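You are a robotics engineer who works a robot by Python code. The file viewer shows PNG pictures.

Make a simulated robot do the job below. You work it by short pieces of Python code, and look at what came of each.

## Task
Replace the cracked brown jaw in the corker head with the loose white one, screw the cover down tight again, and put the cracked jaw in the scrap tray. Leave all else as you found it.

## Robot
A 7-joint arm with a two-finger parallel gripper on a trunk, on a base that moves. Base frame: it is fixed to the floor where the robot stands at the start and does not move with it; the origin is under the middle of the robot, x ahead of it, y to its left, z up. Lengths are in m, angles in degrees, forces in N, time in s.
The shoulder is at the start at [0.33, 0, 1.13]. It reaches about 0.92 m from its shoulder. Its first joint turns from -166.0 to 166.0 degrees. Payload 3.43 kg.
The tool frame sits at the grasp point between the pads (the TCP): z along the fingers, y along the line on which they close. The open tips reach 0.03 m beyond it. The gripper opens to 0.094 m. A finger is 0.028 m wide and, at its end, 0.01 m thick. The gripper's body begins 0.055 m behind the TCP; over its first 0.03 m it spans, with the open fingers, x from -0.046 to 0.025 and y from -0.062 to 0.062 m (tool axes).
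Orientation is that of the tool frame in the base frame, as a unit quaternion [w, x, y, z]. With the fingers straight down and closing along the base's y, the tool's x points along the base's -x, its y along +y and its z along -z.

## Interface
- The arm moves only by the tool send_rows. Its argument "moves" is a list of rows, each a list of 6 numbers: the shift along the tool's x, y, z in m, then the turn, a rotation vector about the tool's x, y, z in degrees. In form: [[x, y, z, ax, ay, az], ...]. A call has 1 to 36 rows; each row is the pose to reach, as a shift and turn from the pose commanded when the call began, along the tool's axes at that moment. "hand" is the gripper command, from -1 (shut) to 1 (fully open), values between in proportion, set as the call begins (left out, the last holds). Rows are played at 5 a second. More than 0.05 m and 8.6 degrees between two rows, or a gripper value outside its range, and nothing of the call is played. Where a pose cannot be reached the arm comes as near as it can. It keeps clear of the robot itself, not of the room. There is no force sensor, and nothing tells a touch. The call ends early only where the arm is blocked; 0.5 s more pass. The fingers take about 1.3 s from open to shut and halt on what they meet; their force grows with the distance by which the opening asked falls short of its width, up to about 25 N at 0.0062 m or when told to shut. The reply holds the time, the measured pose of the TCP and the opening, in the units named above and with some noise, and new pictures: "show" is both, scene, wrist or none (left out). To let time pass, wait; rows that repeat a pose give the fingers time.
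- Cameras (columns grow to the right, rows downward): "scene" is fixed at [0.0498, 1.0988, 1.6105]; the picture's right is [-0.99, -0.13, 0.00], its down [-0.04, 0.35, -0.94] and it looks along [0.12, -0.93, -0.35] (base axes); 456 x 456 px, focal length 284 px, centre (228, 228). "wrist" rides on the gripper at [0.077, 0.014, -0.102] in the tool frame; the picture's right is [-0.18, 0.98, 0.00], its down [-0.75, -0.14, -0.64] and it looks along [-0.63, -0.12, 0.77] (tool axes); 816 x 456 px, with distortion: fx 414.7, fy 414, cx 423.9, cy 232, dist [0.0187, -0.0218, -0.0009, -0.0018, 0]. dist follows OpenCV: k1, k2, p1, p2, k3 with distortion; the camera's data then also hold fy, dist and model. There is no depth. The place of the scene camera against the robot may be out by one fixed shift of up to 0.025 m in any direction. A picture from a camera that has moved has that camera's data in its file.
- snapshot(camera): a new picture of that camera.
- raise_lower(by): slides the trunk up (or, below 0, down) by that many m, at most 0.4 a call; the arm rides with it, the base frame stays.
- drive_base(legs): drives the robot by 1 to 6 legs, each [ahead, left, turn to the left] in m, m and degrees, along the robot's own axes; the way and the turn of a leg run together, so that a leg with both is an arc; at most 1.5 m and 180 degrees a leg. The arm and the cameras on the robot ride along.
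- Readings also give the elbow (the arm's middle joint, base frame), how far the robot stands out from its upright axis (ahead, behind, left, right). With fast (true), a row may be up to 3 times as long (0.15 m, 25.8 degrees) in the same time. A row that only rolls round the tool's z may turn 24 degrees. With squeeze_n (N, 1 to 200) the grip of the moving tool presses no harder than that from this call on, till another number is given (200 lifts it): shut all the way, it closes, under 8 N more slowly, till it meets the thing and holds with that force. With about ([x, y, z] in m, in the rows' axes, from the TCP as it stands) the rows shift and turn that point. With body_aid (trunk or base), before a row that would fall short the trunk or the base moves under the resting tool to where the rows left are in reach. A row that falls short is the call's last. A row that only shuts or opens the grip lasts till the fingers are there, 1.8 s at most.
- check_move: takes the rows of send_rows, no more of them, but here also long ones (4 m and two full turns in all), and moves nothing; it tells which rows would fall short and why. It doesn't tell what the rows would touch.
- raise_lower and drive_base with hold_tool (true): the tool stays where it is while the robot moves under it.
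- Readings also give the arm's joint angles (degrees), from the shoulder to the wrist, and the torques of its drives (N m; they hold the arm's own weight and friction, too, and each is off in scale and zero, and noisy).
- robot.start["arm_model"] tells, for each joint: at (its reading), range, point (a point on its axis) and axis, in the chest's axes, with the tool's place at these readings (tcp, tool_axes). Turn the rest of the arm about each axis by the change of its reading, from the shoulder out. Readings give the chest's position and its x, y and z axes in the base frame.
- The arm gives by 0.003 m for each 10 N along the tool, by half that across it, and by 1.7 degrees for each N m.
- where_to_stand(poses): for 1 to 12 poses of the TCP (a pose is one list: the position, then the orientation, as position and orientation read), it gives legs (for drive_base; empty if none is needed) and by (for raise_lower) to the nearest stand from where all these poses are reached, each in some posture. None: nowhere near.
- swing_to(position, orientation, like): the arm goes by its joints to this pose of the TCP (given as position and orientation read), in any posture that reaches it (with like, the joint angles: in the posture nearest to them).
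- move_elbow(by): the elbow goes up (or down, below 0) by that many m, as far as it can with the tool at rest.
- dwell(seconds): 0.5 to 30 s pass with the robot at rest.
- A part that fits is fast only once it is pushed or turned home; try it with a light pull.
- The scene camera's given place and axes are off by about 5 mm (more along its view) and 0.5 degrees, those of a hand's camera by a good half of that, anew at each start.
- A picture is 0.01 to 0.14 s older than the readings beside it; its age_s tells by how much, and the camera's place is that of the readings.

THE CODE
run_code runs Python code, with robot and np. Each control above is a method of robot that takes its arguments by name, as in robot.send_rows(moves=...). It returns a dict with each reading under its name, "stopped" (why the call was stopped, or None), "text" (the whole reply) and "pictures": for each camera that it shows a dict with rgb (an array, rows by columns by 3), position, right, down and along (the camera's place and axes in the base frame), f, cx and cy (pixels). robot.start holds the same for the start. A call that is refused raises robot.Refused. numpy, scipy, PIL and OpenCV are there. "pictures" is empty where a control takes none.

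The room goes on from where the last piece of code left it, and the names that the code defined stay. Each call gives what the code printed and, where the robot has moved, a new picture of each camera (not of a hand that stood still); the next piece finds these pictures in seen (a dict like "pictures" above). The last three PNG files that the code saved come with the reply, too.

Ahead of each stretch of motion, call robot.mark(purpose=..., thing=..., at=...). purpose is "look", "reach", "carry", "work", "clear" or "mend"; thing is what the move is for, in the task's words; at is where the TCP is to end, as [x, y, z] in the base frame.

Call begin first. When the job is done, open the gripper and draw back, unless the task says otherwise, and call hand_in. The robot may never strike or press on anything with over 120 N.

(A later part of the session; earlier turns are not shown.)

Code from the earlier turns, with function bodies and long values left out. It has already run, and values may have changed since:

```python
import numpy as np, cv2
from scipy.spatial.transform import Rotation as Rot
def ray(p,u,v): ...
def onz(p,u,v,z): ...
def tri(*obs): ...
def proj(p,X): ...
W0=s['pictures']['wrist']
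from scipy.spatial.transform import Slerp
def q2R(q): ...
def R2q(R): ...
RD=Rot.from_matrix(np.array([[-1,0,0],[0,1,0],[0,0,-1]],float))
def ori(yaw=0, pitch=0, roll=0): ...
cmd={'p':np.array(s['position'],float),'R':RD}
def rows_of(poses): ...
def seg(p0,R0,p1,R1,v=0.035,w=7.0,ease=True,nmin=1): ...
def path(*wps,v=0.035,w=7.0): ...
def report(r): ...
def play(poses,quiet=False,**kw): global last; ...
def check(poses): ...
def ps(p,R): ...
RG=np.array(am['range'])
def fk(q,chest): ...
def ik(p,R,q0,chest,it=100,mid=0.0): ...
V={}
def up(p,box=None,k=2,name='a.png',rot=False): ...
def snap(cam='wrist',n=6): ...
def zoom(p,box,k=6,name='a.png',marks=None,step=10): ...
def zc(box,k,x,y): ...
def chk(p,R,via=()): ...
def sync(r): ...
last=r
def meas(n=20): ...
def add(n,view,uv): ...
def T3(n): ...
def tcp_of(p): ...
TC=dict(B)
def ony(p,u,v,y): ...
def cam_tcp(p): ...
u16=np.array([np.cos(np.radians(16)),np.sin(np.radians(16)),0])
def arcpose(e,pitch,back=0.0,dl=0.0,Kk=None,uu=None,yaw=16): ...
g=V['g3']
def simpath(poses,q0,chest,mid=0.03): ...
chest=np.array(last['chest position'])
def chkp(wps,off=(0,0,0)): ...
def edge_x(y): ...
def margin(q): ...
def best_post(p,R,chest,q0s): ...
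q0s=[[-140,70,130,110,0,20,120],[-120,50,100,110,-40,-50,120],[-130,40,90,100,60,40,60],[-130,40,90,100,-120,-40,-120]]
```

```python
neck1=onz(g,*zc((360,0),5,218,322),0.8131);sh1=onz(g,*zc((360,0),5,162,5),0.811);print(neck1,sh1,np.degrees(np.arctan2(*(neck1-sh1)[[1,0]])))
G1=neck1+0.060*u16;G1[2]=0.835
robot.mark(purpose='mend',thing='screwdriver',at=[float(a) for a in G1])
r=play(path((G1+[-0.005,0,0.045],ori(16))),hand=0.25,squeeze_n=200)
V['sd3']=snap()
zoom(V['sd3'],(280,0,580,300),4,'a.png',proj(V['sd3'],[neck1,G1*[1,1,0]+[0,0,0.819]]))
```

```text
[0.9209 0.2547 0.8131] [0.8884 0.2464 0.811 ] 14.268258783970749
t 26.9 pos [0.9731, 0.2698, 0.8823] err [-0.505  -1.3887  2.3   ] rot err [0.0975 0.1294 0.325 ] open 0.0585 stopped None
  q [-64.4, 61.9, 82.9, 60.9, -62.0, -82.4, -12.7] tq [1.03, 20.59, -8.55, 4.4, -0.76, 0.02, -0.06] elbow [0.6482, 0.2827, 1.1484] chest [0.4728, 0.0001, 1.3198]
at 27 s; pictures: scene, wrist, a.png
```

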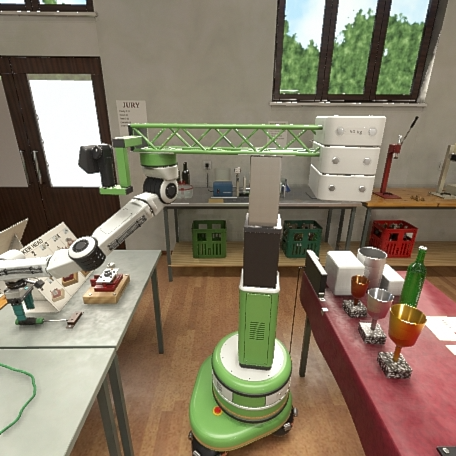

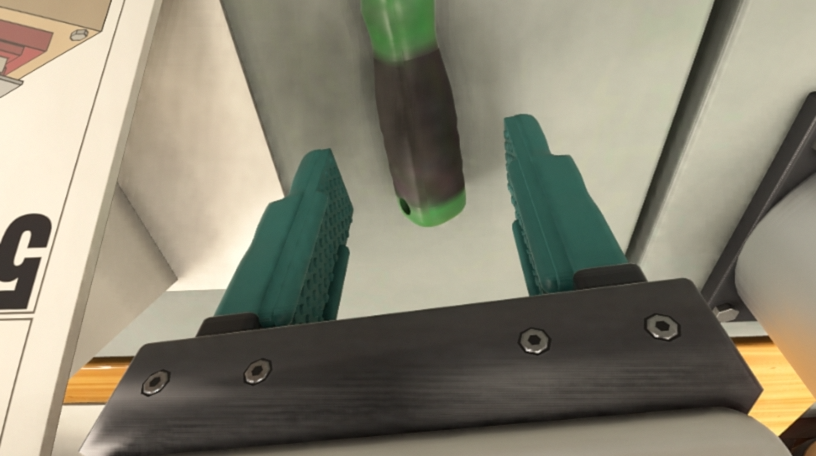

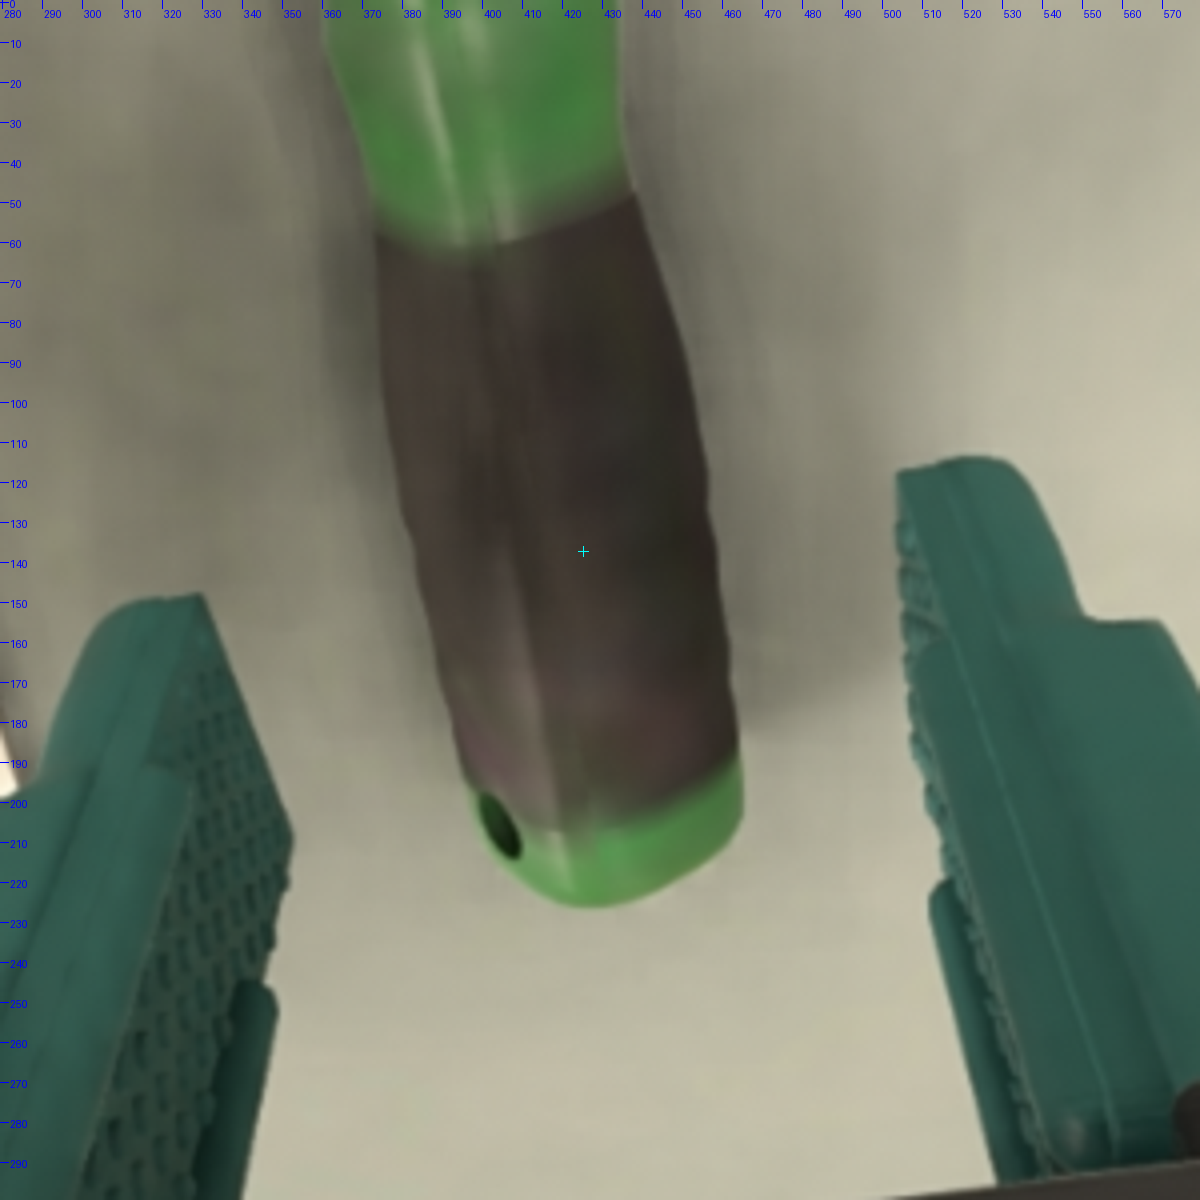

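```python
D3=V['sd3']
cs=[]
for a,b in [((322,40),(617,5)),((375,230),(637,192)),((398,480),(707,455)),((430,640),(727,620)),((465,780),(742,770))]:
    pa,pb=onz(D3,*zc((280,0),4,*a),0.817),onz(D3,*zc((280,0),4,*b),0.817);c=(pa+pb)/2;cs.append(c);print(c,np.linalg.norm(pa-pb),(c-neck1)@u16)
yaw=np.degrees(np.arctan2(*(cs[-1]-sh1)[[1,0]]));print(yaw)
uu=np.array([np.cos(np.radians(yaw)),np.sin(np.radians(yaw)),0])
G1=cs[2]+uu*(0.060-(cs[2]-neck1)@uu);G1[2]=0.835;print(G1)
r=play(path((G1,ori(yaw),0.016)))
r=play([(G1,ori(yaw))],hand=-1)
V['g4']=snap()
```

```text
[0.9291 0.256  0.817 ] 0.026698710078849348 0.00823865107823963
[0.9449 0.2603 0.817 ] 0.025466572089620932 0.024585754457463877
[0.9703 0.267  0.817 ] 0.03292254694917426 0.0508448944823033
[0.9894 0.2716 0.817 ] 0.03386360555670495 0.07050868573807183
[1.0089 0.2766 0.817 ] 0.03366216018156916 0.09065351141341248
14.084357485053971
[0.9791 0.2692 0.835 ]
t 27.9 pos [0.9802, 0.2685, 0.8361] err [ 1.0657 -0.7166  1.1   ] rot err [ 0.0281 -0.2275  0.2794] open 0.0585 stopped None
  q [-60.9, 59.4, 83.5, 52.7, -61.5, -76.5, -7.7] tq [1.13, 21.36, -7.96, 4.26, -0.73, 0.0, -0.05] elbow [0.6625, 0.2634, 1.1372] chest [0.4728, 0.0002, 1.3197]
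t 30.0 pos [0.9798, 0.2676, 0.8356] err [ 0.6657 -1.6166  0.6   ] rot err [ 0.1418 -0.2133 -0.1895] open 0.033 stopped None
  q [-60.8, 59.3, 83.5, 52.7, -61.4, -76.5, -7.3] tq [2.18, 20.34, -7.09, 4.03, -1.0, 0.01, -0.1] elbow [0.6627, 0.2613, 1.1359] chest [0.4727, 0.0002, 1.3197]
at 30 s; pictures: scene, wrist
```

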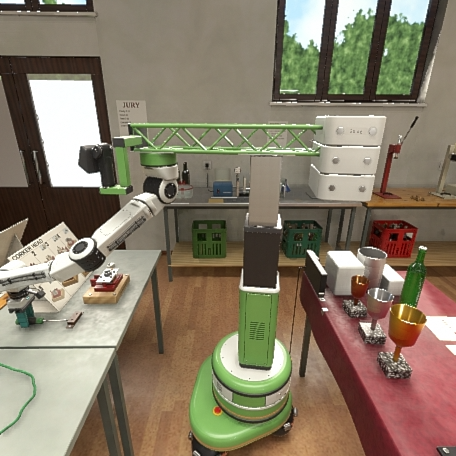

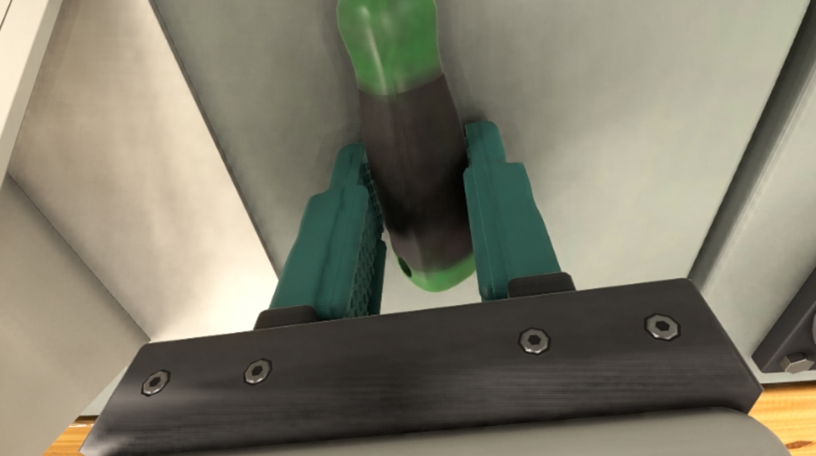

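```python
def spline(wps,v=0.04,w=7.5,p0=None,R0=None,wz=None):
    # smooth path through the waypoints, eased at both ends
    from scipy.interpolate import PchipInterpolator as PI
    from scipy.spatial.transform import RotationSpline
    ps_=[cmd['p'] if p0 is None else p0]+[np.array(a[0],float) for a in wps];Rs=[cmd['R'] if R0 is None else R0]+[a[1] for a in wps]
    t=[0]
    for i in range(1,len(ps_)):
        vv=wps[i-1][2] if len(wps[i-1])>2 else v
        t.append(t[-1]+max(np.linalg.norm(ps_[i]-ps_[i-1])/vv,np.degrees((Rs[i-1].inv()*Rs[i]).magnitude())/w,0.3))
    fp=PI(t,np.array(ps_));fr=Slerp(t,Rot.concatenate(Rs))
    n=int(np.ceil(t[-1]))+2
    while True:
        sp=np.minimum(1,np.minimum(np.arange(n)+1,n-np.arange(n))/2.5);tt=np.cumsum(sp)/sp.sum()*t[-1];tt=np.minimum(tt,t[-1])
        out=[(fp(a),fr(a)) for a in tt]
        pp=[(ps_[0],Rs[0])]+out
        if all(np.linalg.norm(pp[i+1][0]-pp[i][0])<0.049 and np.degrees((pp[i][1].inv()*pp[i+1][1]).magnitude())<8.5 for i in range(n)): return out
        n+=1
print([onz(W0,a,b,0.802) for a,b in [(412,196),(310,222),(170,268),(0,318)]])
psi=-20;d=np.array([np.cos(np.radians(psi)),np.sin(np.radians(psi)),0]);Y=psi-180
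E0=np.array([edge_x(0.295),0.295,0.822])
tgt=E0+0.022*d+[0,0,0.05]
robot.mark(purpose='carry',thing='screwdriver',at=[float(a) for a in E0+0.02*d+[0,0,0.013]])
P=spline([(G1+[0.002,0,0.05],ori(12),0.025),([0.90,0.265,0.91],ori(-20)),([0.76,0.27,0.915],ori(-95)),([0.65,0.283,0.90],ori(-160)),(tgt,ori(Y))])
print(len(P));check(P)
r=play(P)
V['e1']=snap()
```

```text
[array([0.5582, 0.3312, 0.802 ]), array([0.5715, 0.2176, 0.802 ]), array([0.6073, 0.033 , 0.802 ]), array([ 0.6515, -0.2436,  0.802 ])]
33
every row is in reach
t 36.7 pos [0.5919, 0.2833, 0.8764] err [ 9.5188 -4.1756  4.4   ] rot err [ 0.8836 -0.2723  5.8636] open 0.033 stopped None
  q [-98.9, 101.2, 146.5, 115.7, -70.2, -34.9, 172.4] tq [1.14, 16.95, -5.78, 1.39, -0.56, -0.05, 0.02] elbow [0.4358, 0.3672, 1.3595] chest [0.4726, 0.0005, 1.3165]
at 37 s; pictures: scene, wrist
```

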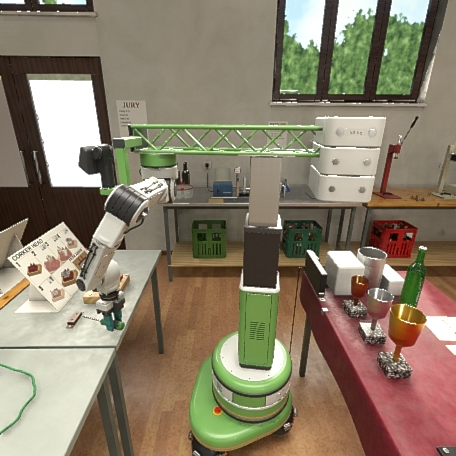

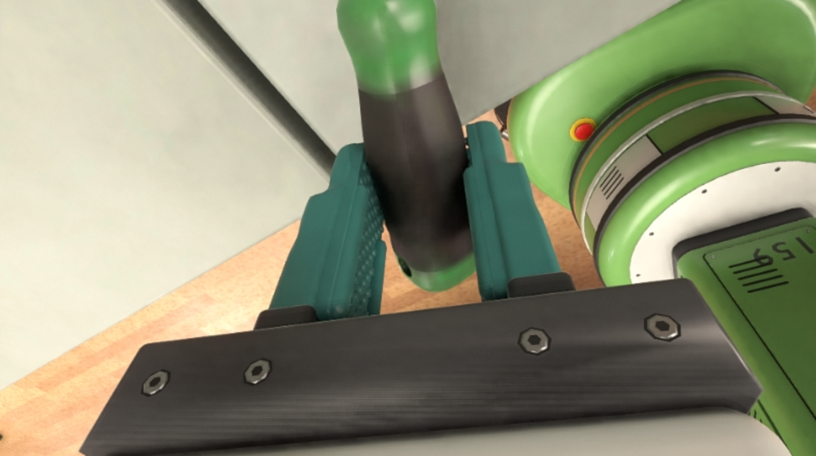

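```python
print(last['text'])
e1=V['e1'];print(cam_tcp(e1)[0],(cam_tcp(e1)[1]*RD.inv()).as_euler('ZYX',degrees=True))
print([onz(e1,a,b,0.802) for a,b in [(0,390),(150,304),(298,220),(470,120),(600,45),(675,2)]])
print('gap',[onz(e1,a,b,0.802) for a,b in [(195,0),(335,157),(155,0),(327,174)]])
print(P[-2][0],P[-3][0],[(P[i][1]*RD.inv()).as_euler('ZYX',degrees=True)[0] for i in (-3,-2,-1)])
```

```text
clock: 36.7
position: [0.5919, 0.2833, 0.8764]
orientation: [-0.008, 0.992, -0.123, 0.001]
opening: 0.033
joint angles: [-98.9, 101.2, 146.5, 115.7, -70.2, -34.9, 172.4]
joint torques: [1.14, 16.95, -5.78, 1.39, -0.56, -0.05, 0.02]
elbow: [0.4358, 0.3672, 1.3595]
out of reach, approached as far as the arm can: row 32 (row 32: joint 3, 7 at its end (1 is at the shoulder); short by 0.006 m and 3.0 degrees)
joints allow a turn about the tool's z of: [0.0, -360.0]
trunk travel left (down, up): [-0.515, 0.095]
robot x, y, heading: [0.1415, 0.0005, 0.1]
stands out: [0.548, 0.45, 0.439, 0.29]
chest position: [0.4726, 0.0005, 1.3165]
chest axes: [[1.0, 0.0016, 0.0], [-0.0016, 1.0, -0.0002], [0.0, 0.0002, 1.0]]
[0.5919 0.284  0.8771] [166.0583  -0.0556  -0.9004]
[array([0.5134, 0.7183, 0.802 ]), array([0.5447, 0.5043, 0.802 ]), array([0.5639, 0.3731, 0.802 ]), array([0.5801, 0.2673, 0.802 ]), array([0.5888, 0.2087, 0.802 ]), array([0.5929, 0.1804, 0.802 ])]
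gap [array([0.6681, 0.3451, 0.802 ]), array([0.5889, 0.3334, 0.802 ]), array([0.6745, 0.3591, 0.802 ]), array([0.5823, 0.3423, 0.802 ])]
[0.5873 0.2872 0.8745] [0.597  0.2867 0.8795] [np.float64(168.67561765110202), np.float64(162.89187255036734), np.float64(160.0)]
at 37 s; pictures: none, as the robot has not moved
```

```python
pc,Rc=cam_tcp(e1);cmd['p']=(pc+np.array(last['position']))/2;cmd['R']=Rot.concatenate([Rc,q2R(last['orientation'])]).mean()
for psi,psi2 in [(-12,-12),(-12,-17),(-13,-20)]:
    d=np.array([np.cos(np.radians(psi)),np.sin(np.radians(psi)),0]);Y=psi-180;Y2=psi2-180
    E0=np.array([0.5766,0.289,0.822])
    wps=[(E0+0.02*d+[0,0,0.013],ori(Y)),(E0+0.01*d+[0,0,0.045],ori(Y,-12)),(E0-0.025*d+[0,0,0.05],ori(Y,-40)),(E0-0.05*d+[0,0,0.03],ori(Y2,-65)),(E0-0.05*d+[0,0,0.004],ori(Y2,-86)),(E0,ori(Y2,-86)),(E0+[0,0,0.06],ori(Y2,-84))]
    print(psi,psi2,chkp(wps))
    o=simpath(path(*wps),last['joint angles'],np.array(last['chest position']))
    print([a[0].round(0).tolist() for a in o[::5]])
```

```text
-12 -12 would fall short: row 2, 3, 4, 5, 6, 7 (row 2: joint 3, 7 at its end (1 is at the shoulder); short by 0.025 m and 9.0 degrees; another posture of the arm reaches the last pose; with body_aid the robot looks for a place from which the rows are in reach)
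[[-98.0, 98.0, 147.0, 113.0, -70.0, -35.0, 172.0], [-103.0, 103.0, 147.0, 115.0, -64.0, -11.0, 171.0], [-127.0, 95.0, 145.0, 115.0, 2.0, 11.0, 124.0], [-152.0, 72.0, 132.0, 99.0, 24.0, 45.0, 120.0], [-155.0, 54.0, 125.0, 85.0, 25.0, 61.0, 124.0]]
-12 -17 would fall short: row 2, 3, 4, 5, 6, 7 (row 2: joint 3, 7 at its end (1 is at the shoulder); short by 0.025 m and 9.0 degrees; another posture of the arm reaches the last pose; with body_aid the robot looks for a place from which the rows are in reach)
[[-98.0, 98.0, 147.0, 113.0, -70.0, -35.0, 172.0], [-103.0, 103.0, 147.0, 115.0, -64.0, -11.0, 171.0], [-127.0, 96.0, 146.0, 115.0, 3.0, 11.0, 124.0], [-150.0, 72.0, 131.0, 97.0, 26.0, 50.0, 120.0], [-152.0, 54.0, 124.0, 82.0, 27.0, 66.0, 123.0]]
-13 -20 would fall short: row 2, 3, 4, 5, 6, 7 (row 2: joint 3, 7 at its end (1 is at the shoulder); short by 0.025 m and 9.0 degrees; another posture of the arm reaches the last pose; with body_aid the robot looks for a place from which the rows are in reach)
[[-98.0, 98.0, 147.0, 113.0, -70.0, -35.0, 172.0], [-102.0, 104.0, 147.0, 115.0, -63.0, -10.0, 170.0], [-127.0, 96.0, 146.0, 115.0, 4.0, 12.0, 123.0], [-149.0, 72.0, 130.0, 95.0, 27.0, 52.0, 119.0], [-150.0, 54.0, 122.0, 81.0, 29.0, 69.0, 122.0]]
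at 37 s; pictures: scene, wrist
```

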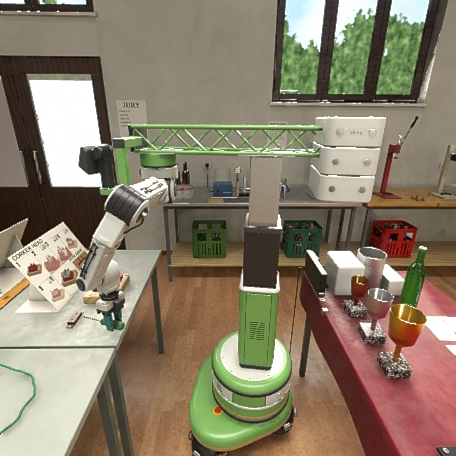

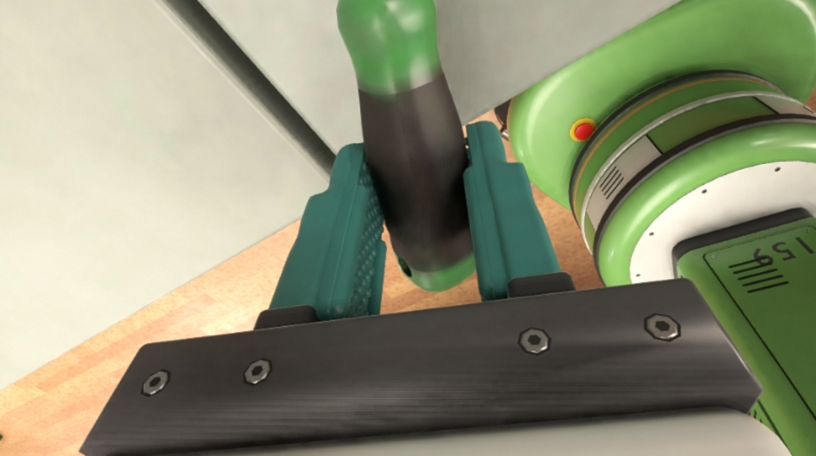

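```python
psi=-11.5;d=np.array([np.cos(np.radians(psi)),np.sin(np.radians(psi)),0]);Y=psi-180
E0=np.array([0.5766,0.289,0.822])
def rolled(R,a): return R*Rot.from_euler('z',a,degrees=True)
for ro in (-15,-30,-45):
    wps=[(E0+0.02*d+[0,0,0.013],ori(Y)),(E0+0.02*d+[0,0,0.052],ori(Y)),(E0+0.005*d+[0,0,0.065],rolled(ori(Y,-14),ro)),(E0-0.025*d+[0,0,0.06],rolled(ori(Y,-40),ro)),(E0-0.06*d+[0,0,0.035],rolled(ori(Y,-65),ro/2)),(E0-0.065*d+[0,0,0.006],ori(Y,-86)),(E0,ori(Y,-86)),(E0+[0,0,0.06],ori(Y,-84))]
    print(ro,chkp(wps))
    P=spline(wps[1:6],p0=wps[0][0],R0=wps[0][1]);print(len(P));check([wps[0]]+P)
```

```text
-15 would fall short: row 4, 5, 6, 7 (row 4: joint 3, 7 at its end (1 is at the shoulder); short by 0.028 m and 24.0 degrees; another posture of the arm reaches the last pose; with body_aid the robot looks for a place from which the rows are in reach)
16
would fall short: row 7, 8, 9, 10, 11, 12, 13, 14, 15, 16, 17 (row 7: joint 3, 7 at its end (1 is at the shoulder); short by 0.007 m and 7.0 degrees; another posture of the arm reaches the last pose; with body_aid the robot looks for a place from which the rows are in reach)
-30 would fall short: row 4, 5, 6, 7, 8 (row 4: joint 3, 7 at its end (1 is at the shoulder); short by 0.023 m and 19.0 degrees; another posture of the arm reaches the last pose; with body_aid the robot looks for a place from which the rows are in reach)
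19
would fall short: row 9, 10, 11, 12, 13, 14, 15, 16, 17, 18, 19, 20 (row 9: joint 3, 7 at its end (1 is at the shoulder); short by 0.003 m and 2.0 degrees; another posture of the arm reaches the last pose; with body_aid the robot looks for a place from which the rows are in reach)
-45 would fall short: row 4, 5, 6, 7, 8 (row 4: joint 7 at its end (1 is at the shoulder); short by 0.019 m and 16.0 degrees; another posture of the arm reaches the last pose; with body_aid the robot looks for a place from which the rows are in reach)
22
would fall short: row 12, 13, 14, 15, 16, 17, 18, 19, 20, 21, 22, 23 (row 12: joint 7 at its end (1 is at the shoulder); short by 0.01 m and 8.0 degrees; another posture of the arm reaches the last pose; with body_aid the robot looks for a place from which the rows are in reach)
at 37 s; pictures: scene, wrist
```

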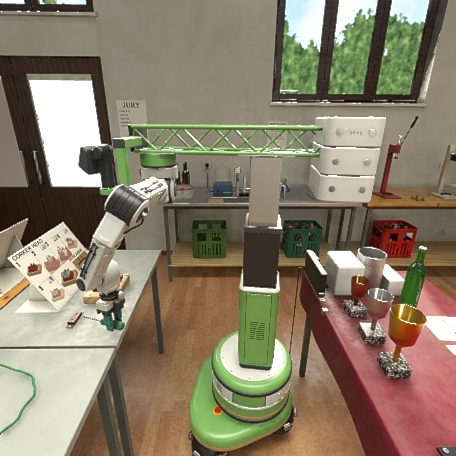

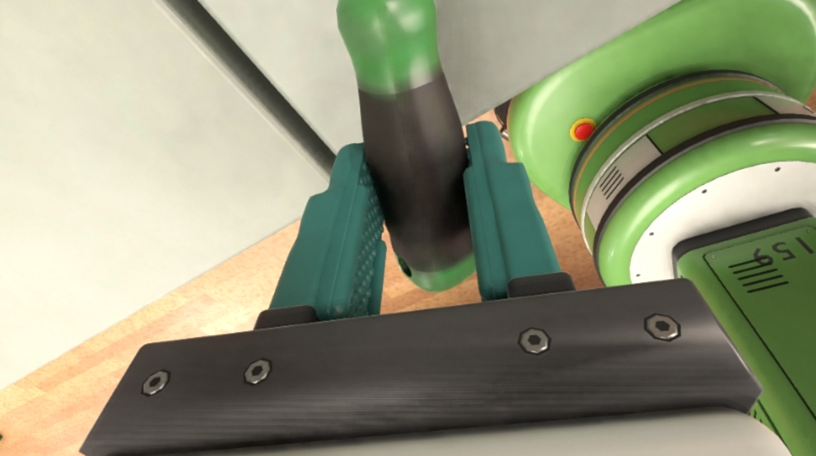

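```python
S1=E0+0.02*d+[0,0,0.013]
r=play(path((S1+[0,0,0.012],ori(Y),0.018)))
print(cam_tcp(snap(n=1))[0])
```

```text
t 38.3 pos [0.5963, 0.285, 0.8461] err [ 0.1015 -0.0126 -0.9   ] rot err [-0.2281  0.023   0.2499] open 0.033 stopped None
  q [-98.7, 96.4, 146.9, 110.8, -70.9, -35.1, 172.8] tq [1.24, 17.85, -5.61, 1.68, -0.57, -0.01, 0.0] elbow [0.4363, 0.3696, 1.3296] chest [0.4722, 0.0009, 1.3163]
[0.598  0.2861 0.8454]
at 38 s; pictures: scene, wrist
```

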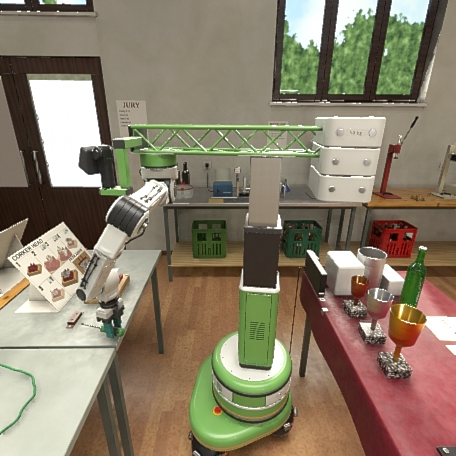

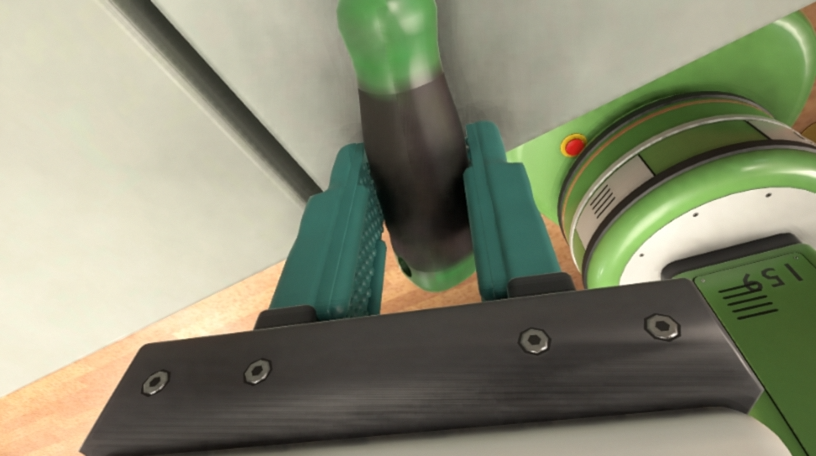

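```python
e2=snap(n=2);ed=np.array([onz(e2,a,b,0.802) for a,b in [(0,398),(283,259),(510,151),(800,10)]]);print(ed)
print('edge x at y=.289',np.polyval(np.polyfit(ed[:,1],ed[:,0],1),0.289))
r=play(path((S1+[0,0,0.0005],ori(Y),0.008)))
robot.mark(purpose='clear',thing='screwdriver',at=[float(a) for a in S1+[0,0,0.05]])
r=play([(cmd['p'],cmd['R'])],hand=0.25)
V['e2']=snap()
up_=[(S1+[0,0,0.06],ori(Y+6),0.025)]
check(path(*up_))
```

```text
[[0.5285 0.6271 0.802 ]
 [0.5675 0.3705 0.802 ]
 [0.5836 0.2549 0.802 ]
 [0.5981 0.1563 0.802 ]]
edge x at y=.289 0.5787672549020766
t 39.2 pos [0.5967, 0.2844, 0.8344] err [ 0.5015 -0.6126 -1.1   ] rot err [ 0.0911 -0.2396  0.2499] open 0.033 stopped None
  q [-99.2, 94.4, 146.7, 109.6, -69.1, -35.7, 172.4] tq [2.21, 15.61, -4.41, 0.64, -0.1, 0.25, -0.02] elbow [0.4328, 0.3741, 1.3175] chest [0.4733, -0.0001, 1.3181]
t 40.1 pos [0.5973, 0.2861, 0.8333] err [ 1.1015  1.0874 -2.2   ] rot err [ 0.0911 -0.2396  0.2499] open 0.0591 stopped None
  q [-99.1, 94.1, 146.8, 109.3, -68.9, -35.6, 172.4] tq [1.25, 17.65, -5.42, 1.72, -0.37, -0.06, 0.01] elbow [0.4343, 0.3725, 1.313] chest [0.4735, -0.0, 1.3179]
every row is in reach
at 40 s; pictures: scene, wrist
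```

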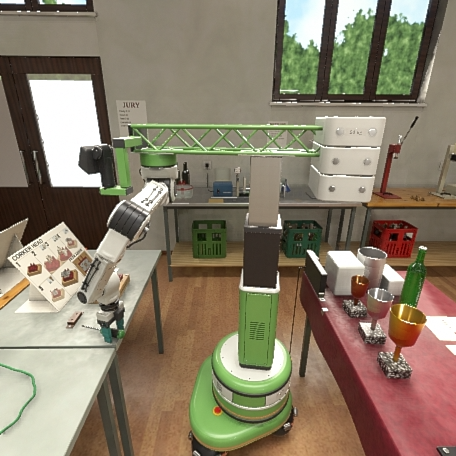

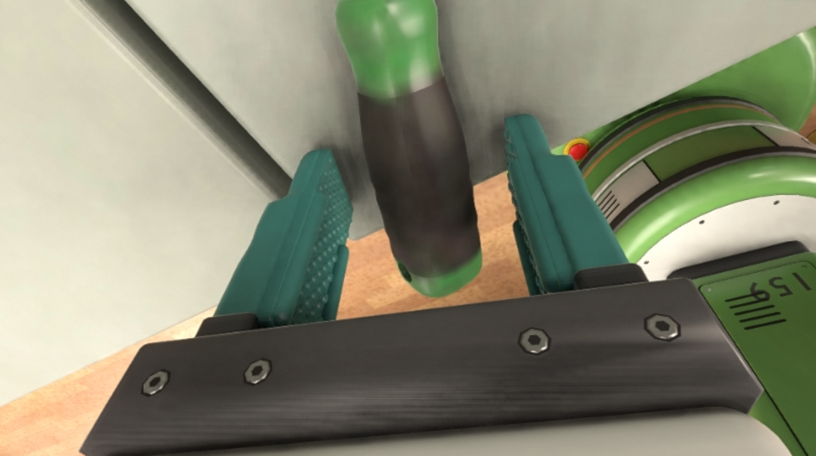

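```python
r=play(path((S1-0.005*d+[0,0,0.062],rolled(ori(Y,-4),-10),0.025)))
V['e3']=snap()
chest=np.array(last['chest position']);qa=np.array(last['joint angles'])
pB=E0-0.085*d+[0,0,0.03];RB=ori(Y,-78)
qb,e,pts=ik(pB,RB,[-152,60,126,92,25,52,121],chest,60,0.05);qb,e,pts=ik(pB,RB,qb,chest,10,0);print(qb,e,pts[3])
for t in np.linspace(0,1,11):
    p,R,pts,_=fk(qa+(qb-qa)*t,chest)
    cor=np.array([p+R.apply([x,y,z]) for x,y,z in [(0.014,0.04,0.03),(-0.014,0.04,0.03),(0.014,-0.04,0.03),(-0.014,-0.04,0.03),(-0.046,0.062,-0.055),(-0.046,-0.062,-0.055)]])
    print(round(t,1),p.round(3),R.apply([0,0,1]).round(2),'lowest',cor[np.argmin(cor[:,2])].round(3),'elbow',pts[3].round(2))
```

```text
t 41.4 pos [0.5935, 0.2869, 0.8958] err [ 2.2011  0.8905 -1.2   ] rot err [-0.1669  0.0332 -0.1117] open 0.0591 stopped None
  q [-105.1, 102.1, 143.0, 116.8, -74.4, -33.7, 168.3] tq [2.12, 16.38, -5.72, 0.36, -0.53, 0.12, 0.04] elbow [0.3982, 0.3626, 1.3649] chest [0.4735, -0.0, 1.3179]
[-160.1794   64.3287  125.397    89.9562   27.7938   62.2203  119.46  ] 4.751693862617907e-16 [0.1781 0.1389 1.1378]
0.0 [0.594 0.286 0.896] [ 0.07 -0.02 -1.  ] lowest [0.583 0.326 0.864] elbow [0.4  0.36 1.37]
0.1 [0.615 0.31  0.882] [ 0.29  0.03 -0.96] lowest [0.611 0.271 0.848] elbow [0.36 0.36 1.34]
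0.2 [0.63  0.331 0.877] [ 0.48  0.07 -0.87] lowest [0.636 0.293 0.842] elbow [0.33 0.34 1.32]
0.3 [0.638 0.349 0.879] [ 0.65  0.1  -0.76] lowest [0.651 0.311 0.845] elbow [0.3  0.33 1.3 ]
0.4 [0.637 0.361 0.884] [ 0.77  0.12 -0.63] lowest [0.655 0.324 0.852] elbow [0.27 0.31 1.27]
0.5 [0.627 0.367 0.889] [ 0.86  0.11 -0.49] lowest [0.65 0.33 0.86] elbow [0.25 0.29 1.25]
0.6 [0.61  0.367 0.892] [ 0.92  0.07 -0.38] lowest [0.635 0.329 0.866] elbow [0.22 0.26 1.23]
0.7 [0.587 0.36  0.89 ] [ 0.96  0.02 -0.29] lowest [0.522 0.298 0.859] elbow [0.21 0.23 1.2 ]
0.8 [0.56  0.347 0.883] [ 0.97 -0.04 -0.23] lowest [0.492 0.29  0.848] elbow [0.19 0.2  1.18]
0.9 [0.528 0.329 0.87 ] [ 0.97 -0.12 -0.21] lowest [0.457 0.276 0.834] elbow [0.18 0.17 1.16]
1.0 [0.493 0.306 0.852] [ 0.96 -0.2  -0.21] lowest [0.419 0.258 0.818] elbow [0.18 0.14 1.14]
at 41 s; pictures: scene, wrist
```

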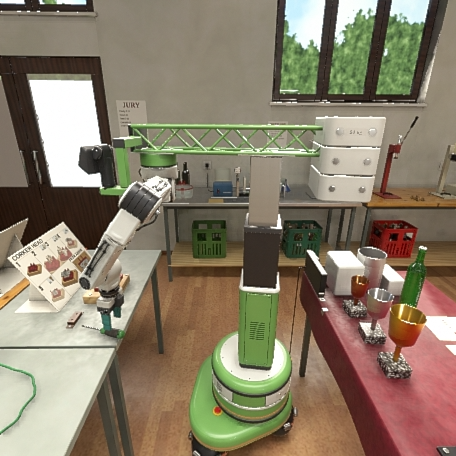

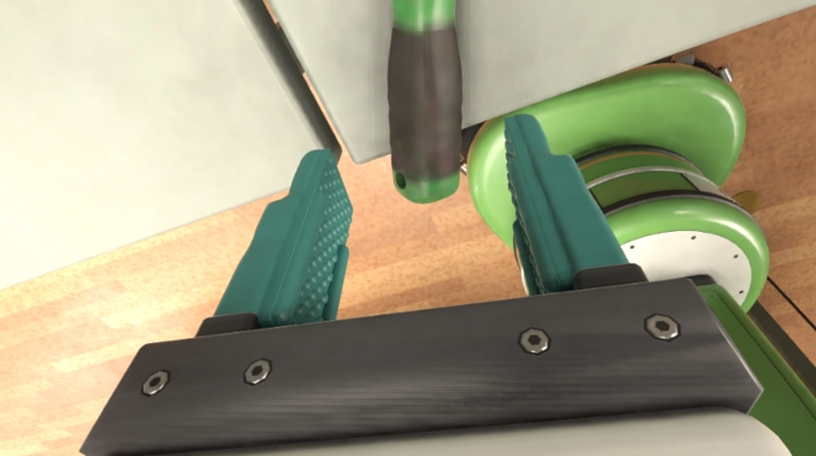

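```python
def jpath(qa,qb,chest,pa,Ra,pb,Rb,lift=0.0,n=10):
    f=[fk(qa+(qb-qa)*t,chest)[:2] for t in np.linspace(0,1,n+1)]
    ea,eb=pa-f[0][0],pb-f[-1][0];ra,rb=(Ra*f[0][1].inv()).as_rotvec(),(Rb*f[-1][1].inv()).as_rotvec()
    return [(f[i][0]+ea*(1-t)+eb*t+[0,0,lift*min(1,4*t,2.5*(1-t))],Rot.from_rotvec(ra*(1-t)+rb*t)*f[i][1]) for i,t in enumerate(np.linspace(0,1,n+1)) if i>0]
pB=E0-0.07*d+[0,0,0.022];RB=ori(Y,-80)
qb,e,pts=ik(pB,RB,[-152,60,126,92,25,52,121],chest,60,0.05);qb,e,pts=ik(pB,RB,qb,chest,10,0);print(qb,pts[3])
W=jpath(qa,qb,chest,cmd['p'],cmd['R'],pB,RB,0.02)
P=spline(W,v=0.03,w=7);print(len(P))
rest=[(E0-0.05*d+[0,0,0.006],ori(Y,-86)),(E0,ori(Y,-86)),(E0+[0,0,0.06],ori(Y,-84))]
check(P+rest)
e3=V['e3']
for a,b in [((392,28),(455,25)),((387,90),(462,85)),((392,165),(461,160))]:
    pa,pb=onz(e3,*a,0.817),onz(e3,*b,0.817);print((pa+pb)/2,np.linalg.norm(pa-pb))
print(onz(e3,425,203,0.826))
```

```text
[-159.3519   61.9135  125.4124   88.2773   27.2623   62.7443  120.6079] [0.1875 0.1403 1.1242]
17
every row is in reach
[0.6325 0.2776 0.817 ] 0.025505102506592166
[0.6087 0.2823 0.817 ] 0.03301741815769545
[0.5731 0.2889 0.817 ] 0.03399848564161243
[0.5558 0.2933 0.826 ]
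at 41 s; pictures: scene, wrist
```

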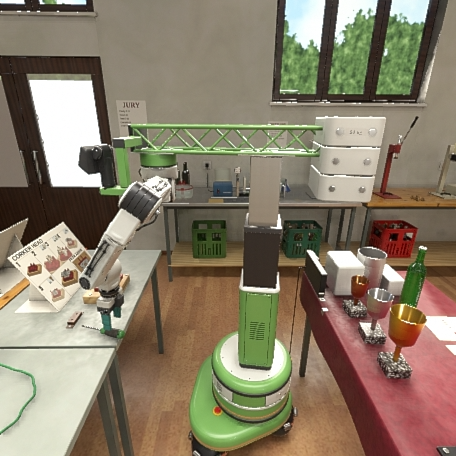

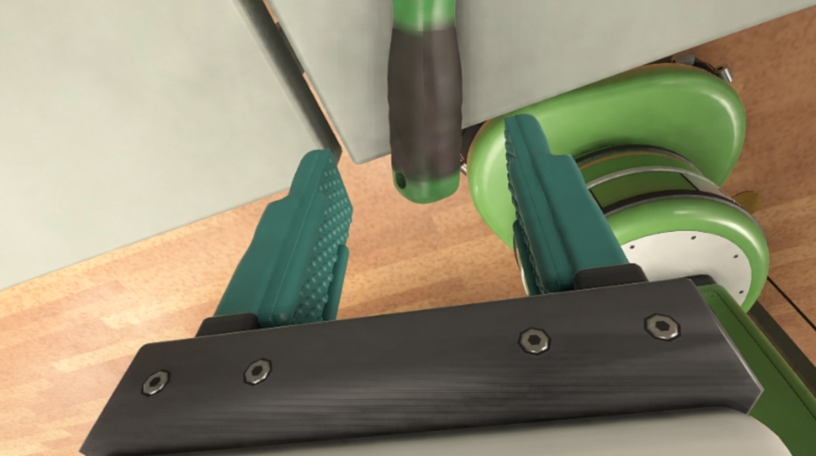

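```python
robot.mark(purpose='reach',thing='screwdriver',at=[float(a) for a in E0])
r=play(P)
if 'out of reach' in r['text']: print(r['text'])
V['h1']=snap();print(cam_tcp(V['h1'])[0])
up(V['h1'],None,2,'a.png')
```

```text
t 45.2 pos [0.509, 0.3057, 0.8426] err [ 0.9947  2.7442 -1.4   ] rot err [-0.2538 -0.1161  0.3655] open 0.0591 stopped None
  q [-144.3, 71.5, 138.9, 81.7, -0.7, 61.1, 140.8] tq [1.2, 17.5, -5.94, 2.34, -0.7, 0.77, -0.01] elbow [0.208, 0.2219, 1.1743] chest [0.4727, 0.002, 1.3186]
[0.5104 0.3061 0.8439]
at 45 s; pictures: scene, wrist, a.png
```

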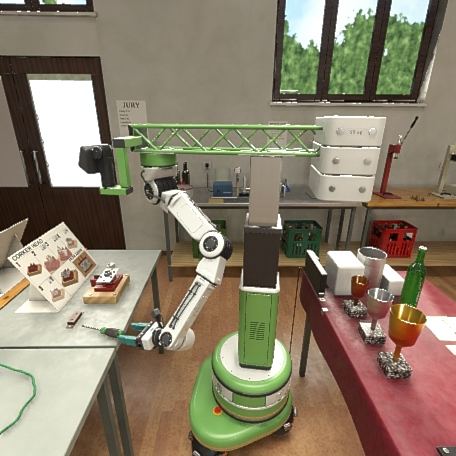

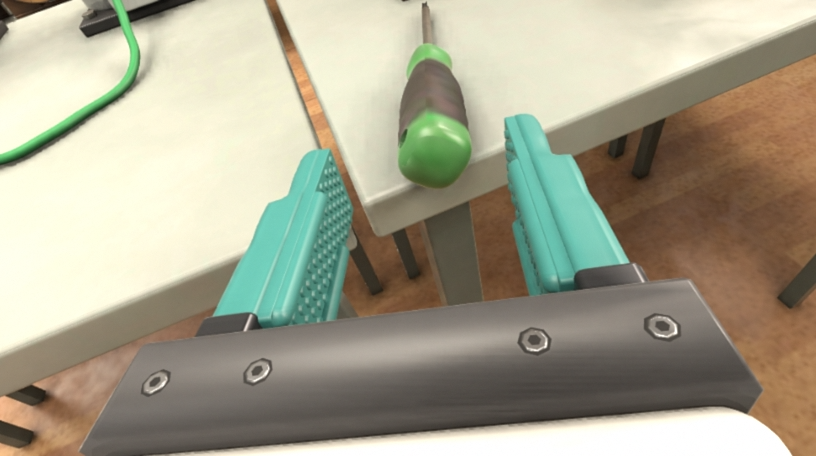

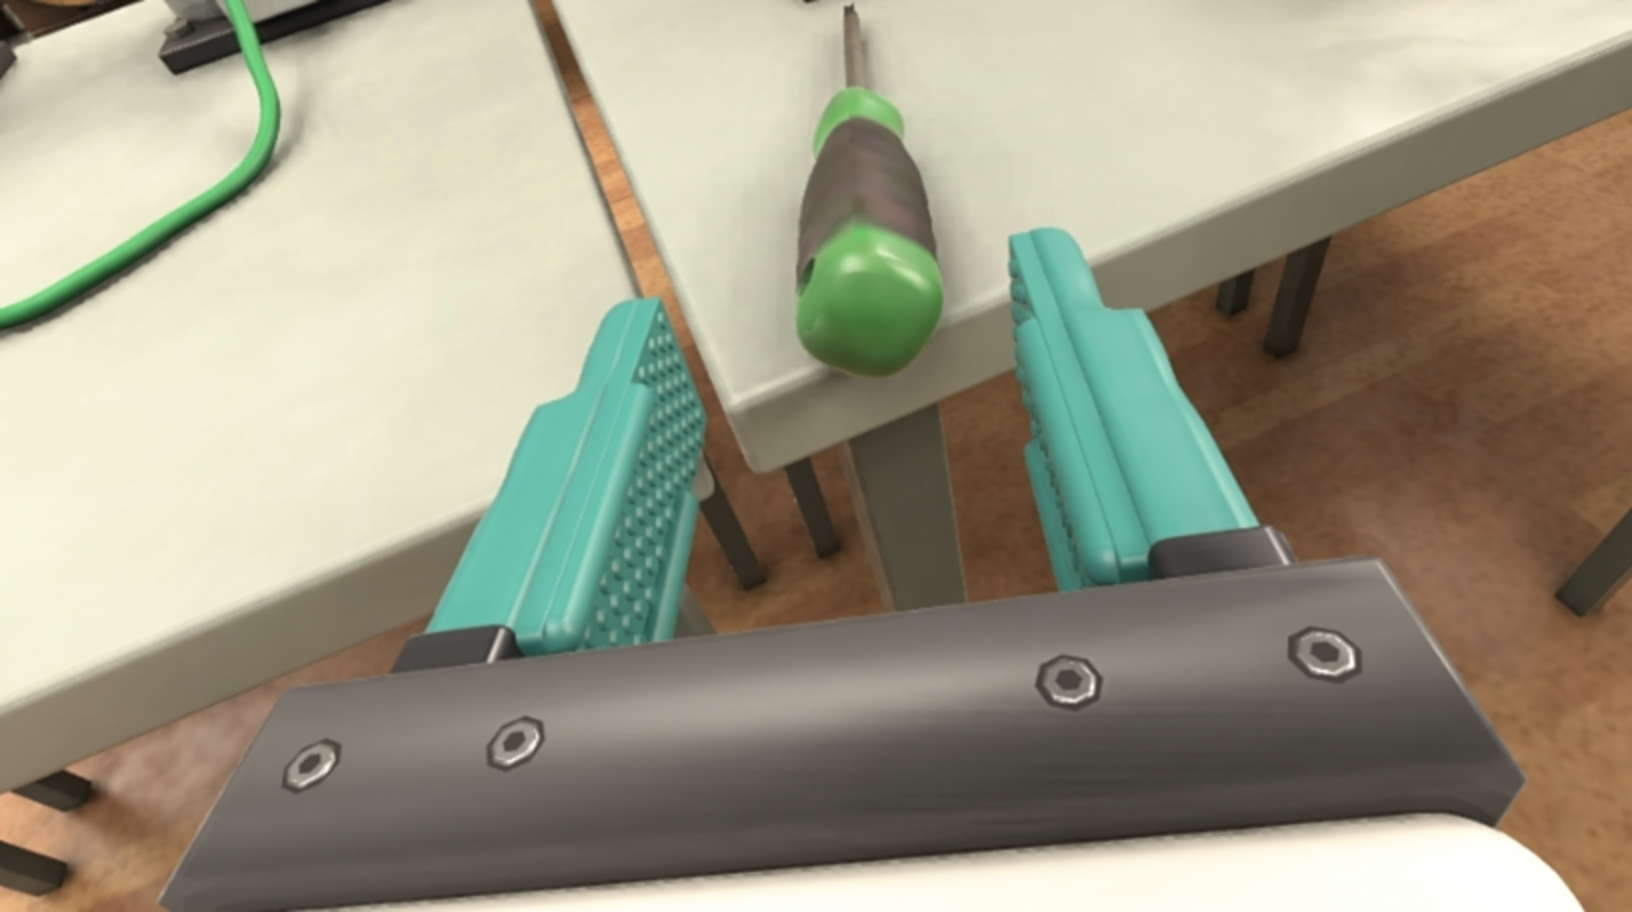

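```python
h1=V['h1']
zoom(h1,(340,0,500,250),5,'a.png');zoom(e3,(320,0,480,220),5,'b.png')
```

```text
at 45 s; pictures: a.png, b.png
```

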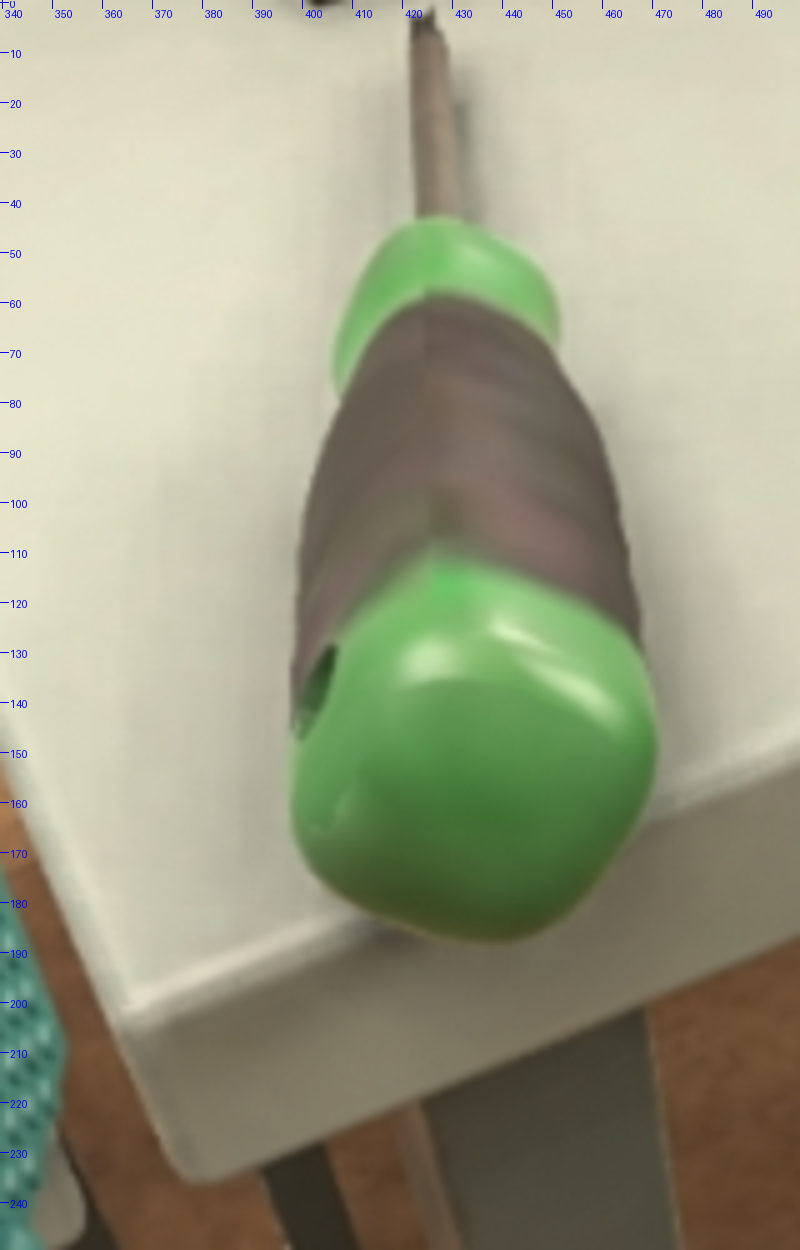

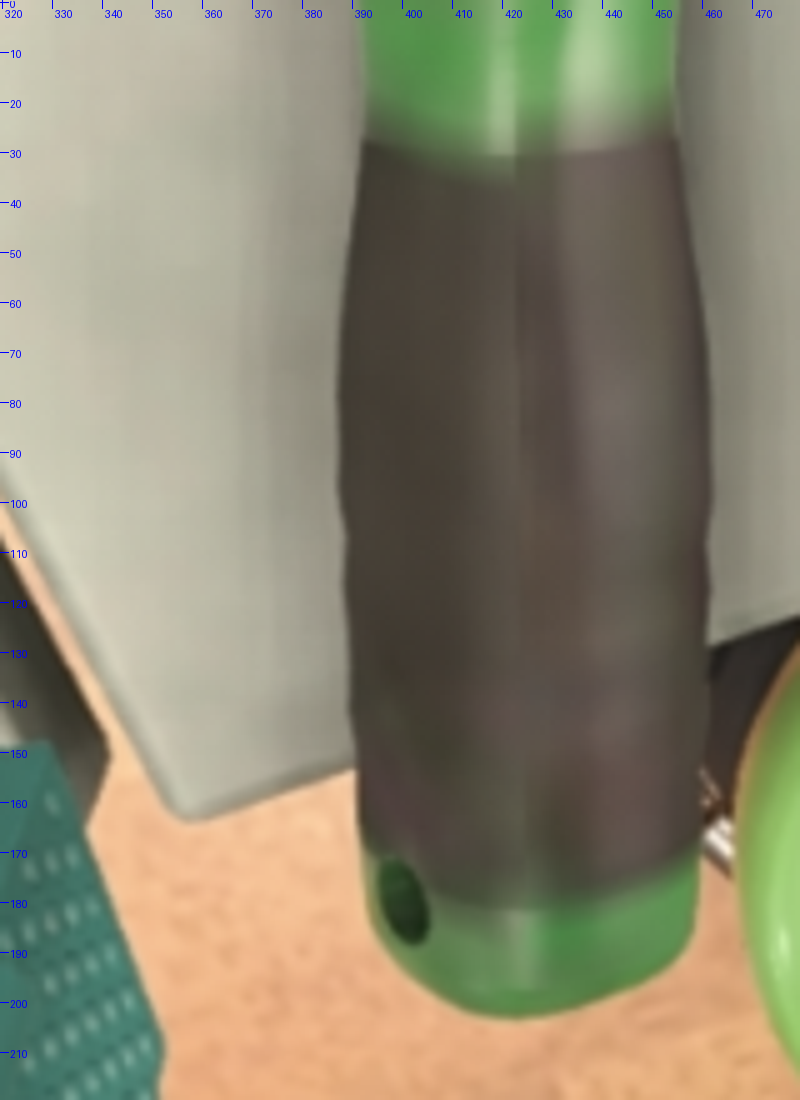

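```python
bh=(340,0);be=(320,0)
print('corner',tri((h1,*zc(bh,5,128,1012)),(e3,*zc(be,5,188,815))))
print('hole',tri((h1,*zc(bh,5,317,692)),(e3,*zc(be,5,404,902))))
print('green top',tri((h1,*zc(bh,5,440,555)),(e3,*zc(be,5,535,910))))
print('front green top',tri((h1,*zc(bh,5,435,292)),(e3,*zc(be,5,515,160))))
for z in (0.803,0.805,0.807): print('tip',z,onz(h1,*zc(bh,5,424,14),z))
o,dd=ray(h1,*zc(bh,5,482,800));print('rear centre',[o+dd*(x-o[0])/dd[0] for x in (0.553,0.556)])
```

```text
corner (array([0.572 , 0.3283, 0.799 ]), [0.001214951248719602, 0.001214951248719578])
hole (array([0.5724, 0.3026, 0.8285]), [0.0009071061267759356, 0.0009071061267758288])
green top (array([0.5739, 0.2897, 0.8374]), [0.0008133067981870931, 0.0008133067981871746])
front green top (array([0.633 , 0.2781, 0.8294]), [0.00019904734591252174, 0.00019904734591236385])
tip 0.803 [0.7721 0.2518 0.803 ]
tip 0.805 [0.7669 0.2527 0.805 ]
tip 0.807 [0.7617 0.2535 0.807 ]
rear centre [array([0.553 , 0.2936, 0.8282]), array([0.556 , 0.2933, 0.8256])]
at 45 s; pictures: none, as the robot has not moved
```

```python
psi=-10.9;Y=psi-180;RH=ori(Y,-86.2);ax=RH.apply([0,0,1]);print(ax)
A88=np.array([0.5731,0.2892,0.820])
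GH=A88+0.016*ax+[0,0,0.002]
off=np.array([0.0015,0.002,-0.001])   # the arm's standing error in this posture
cmd['p']=cmd['p']+off
P=spline([(GH-0.055*ax+[0,0,0.003],RH,0.02),(GH-0.03*ax+[0,0,0.0005],RH,0.02),(GH,RH,0.015)])
check(P);r=play(P)
V['h2']=snap();print(cam_tcp(V['h2'])[0],GH)
zoom(V['h2'],(290,0,570,320),4,'a.png',proj(TC,[[0,0,0.175],[-0.002,0,0.175],[-0.002,0,-0.031]]))
```

```text
[ 0.9798 -0.1887 -0.0663]
every row is in reach
t 47.1 pos [0.5881, 0.2855, 0.8214] err [-0.6768 -0.6811  0.4604] rot err [-0.1167  0.0376 -0.0573] open 0.0591 stopped None
  q [-141.4, 62.0, 136.0, 80.1, 0.1, 58.5, 141.9] tq [0.78, 14.79, -6.06, 3.42, -0.85, 0.79, 0.04] elbow [0.2462, 0.2177, 1.1219] chest [0.4727, 0.002, 1.3186]
[0.5885 0.2851 0.8218] [0.5888 0.2862 0.8209]
at 47 s; pictures: scene, wrist, a.png
```

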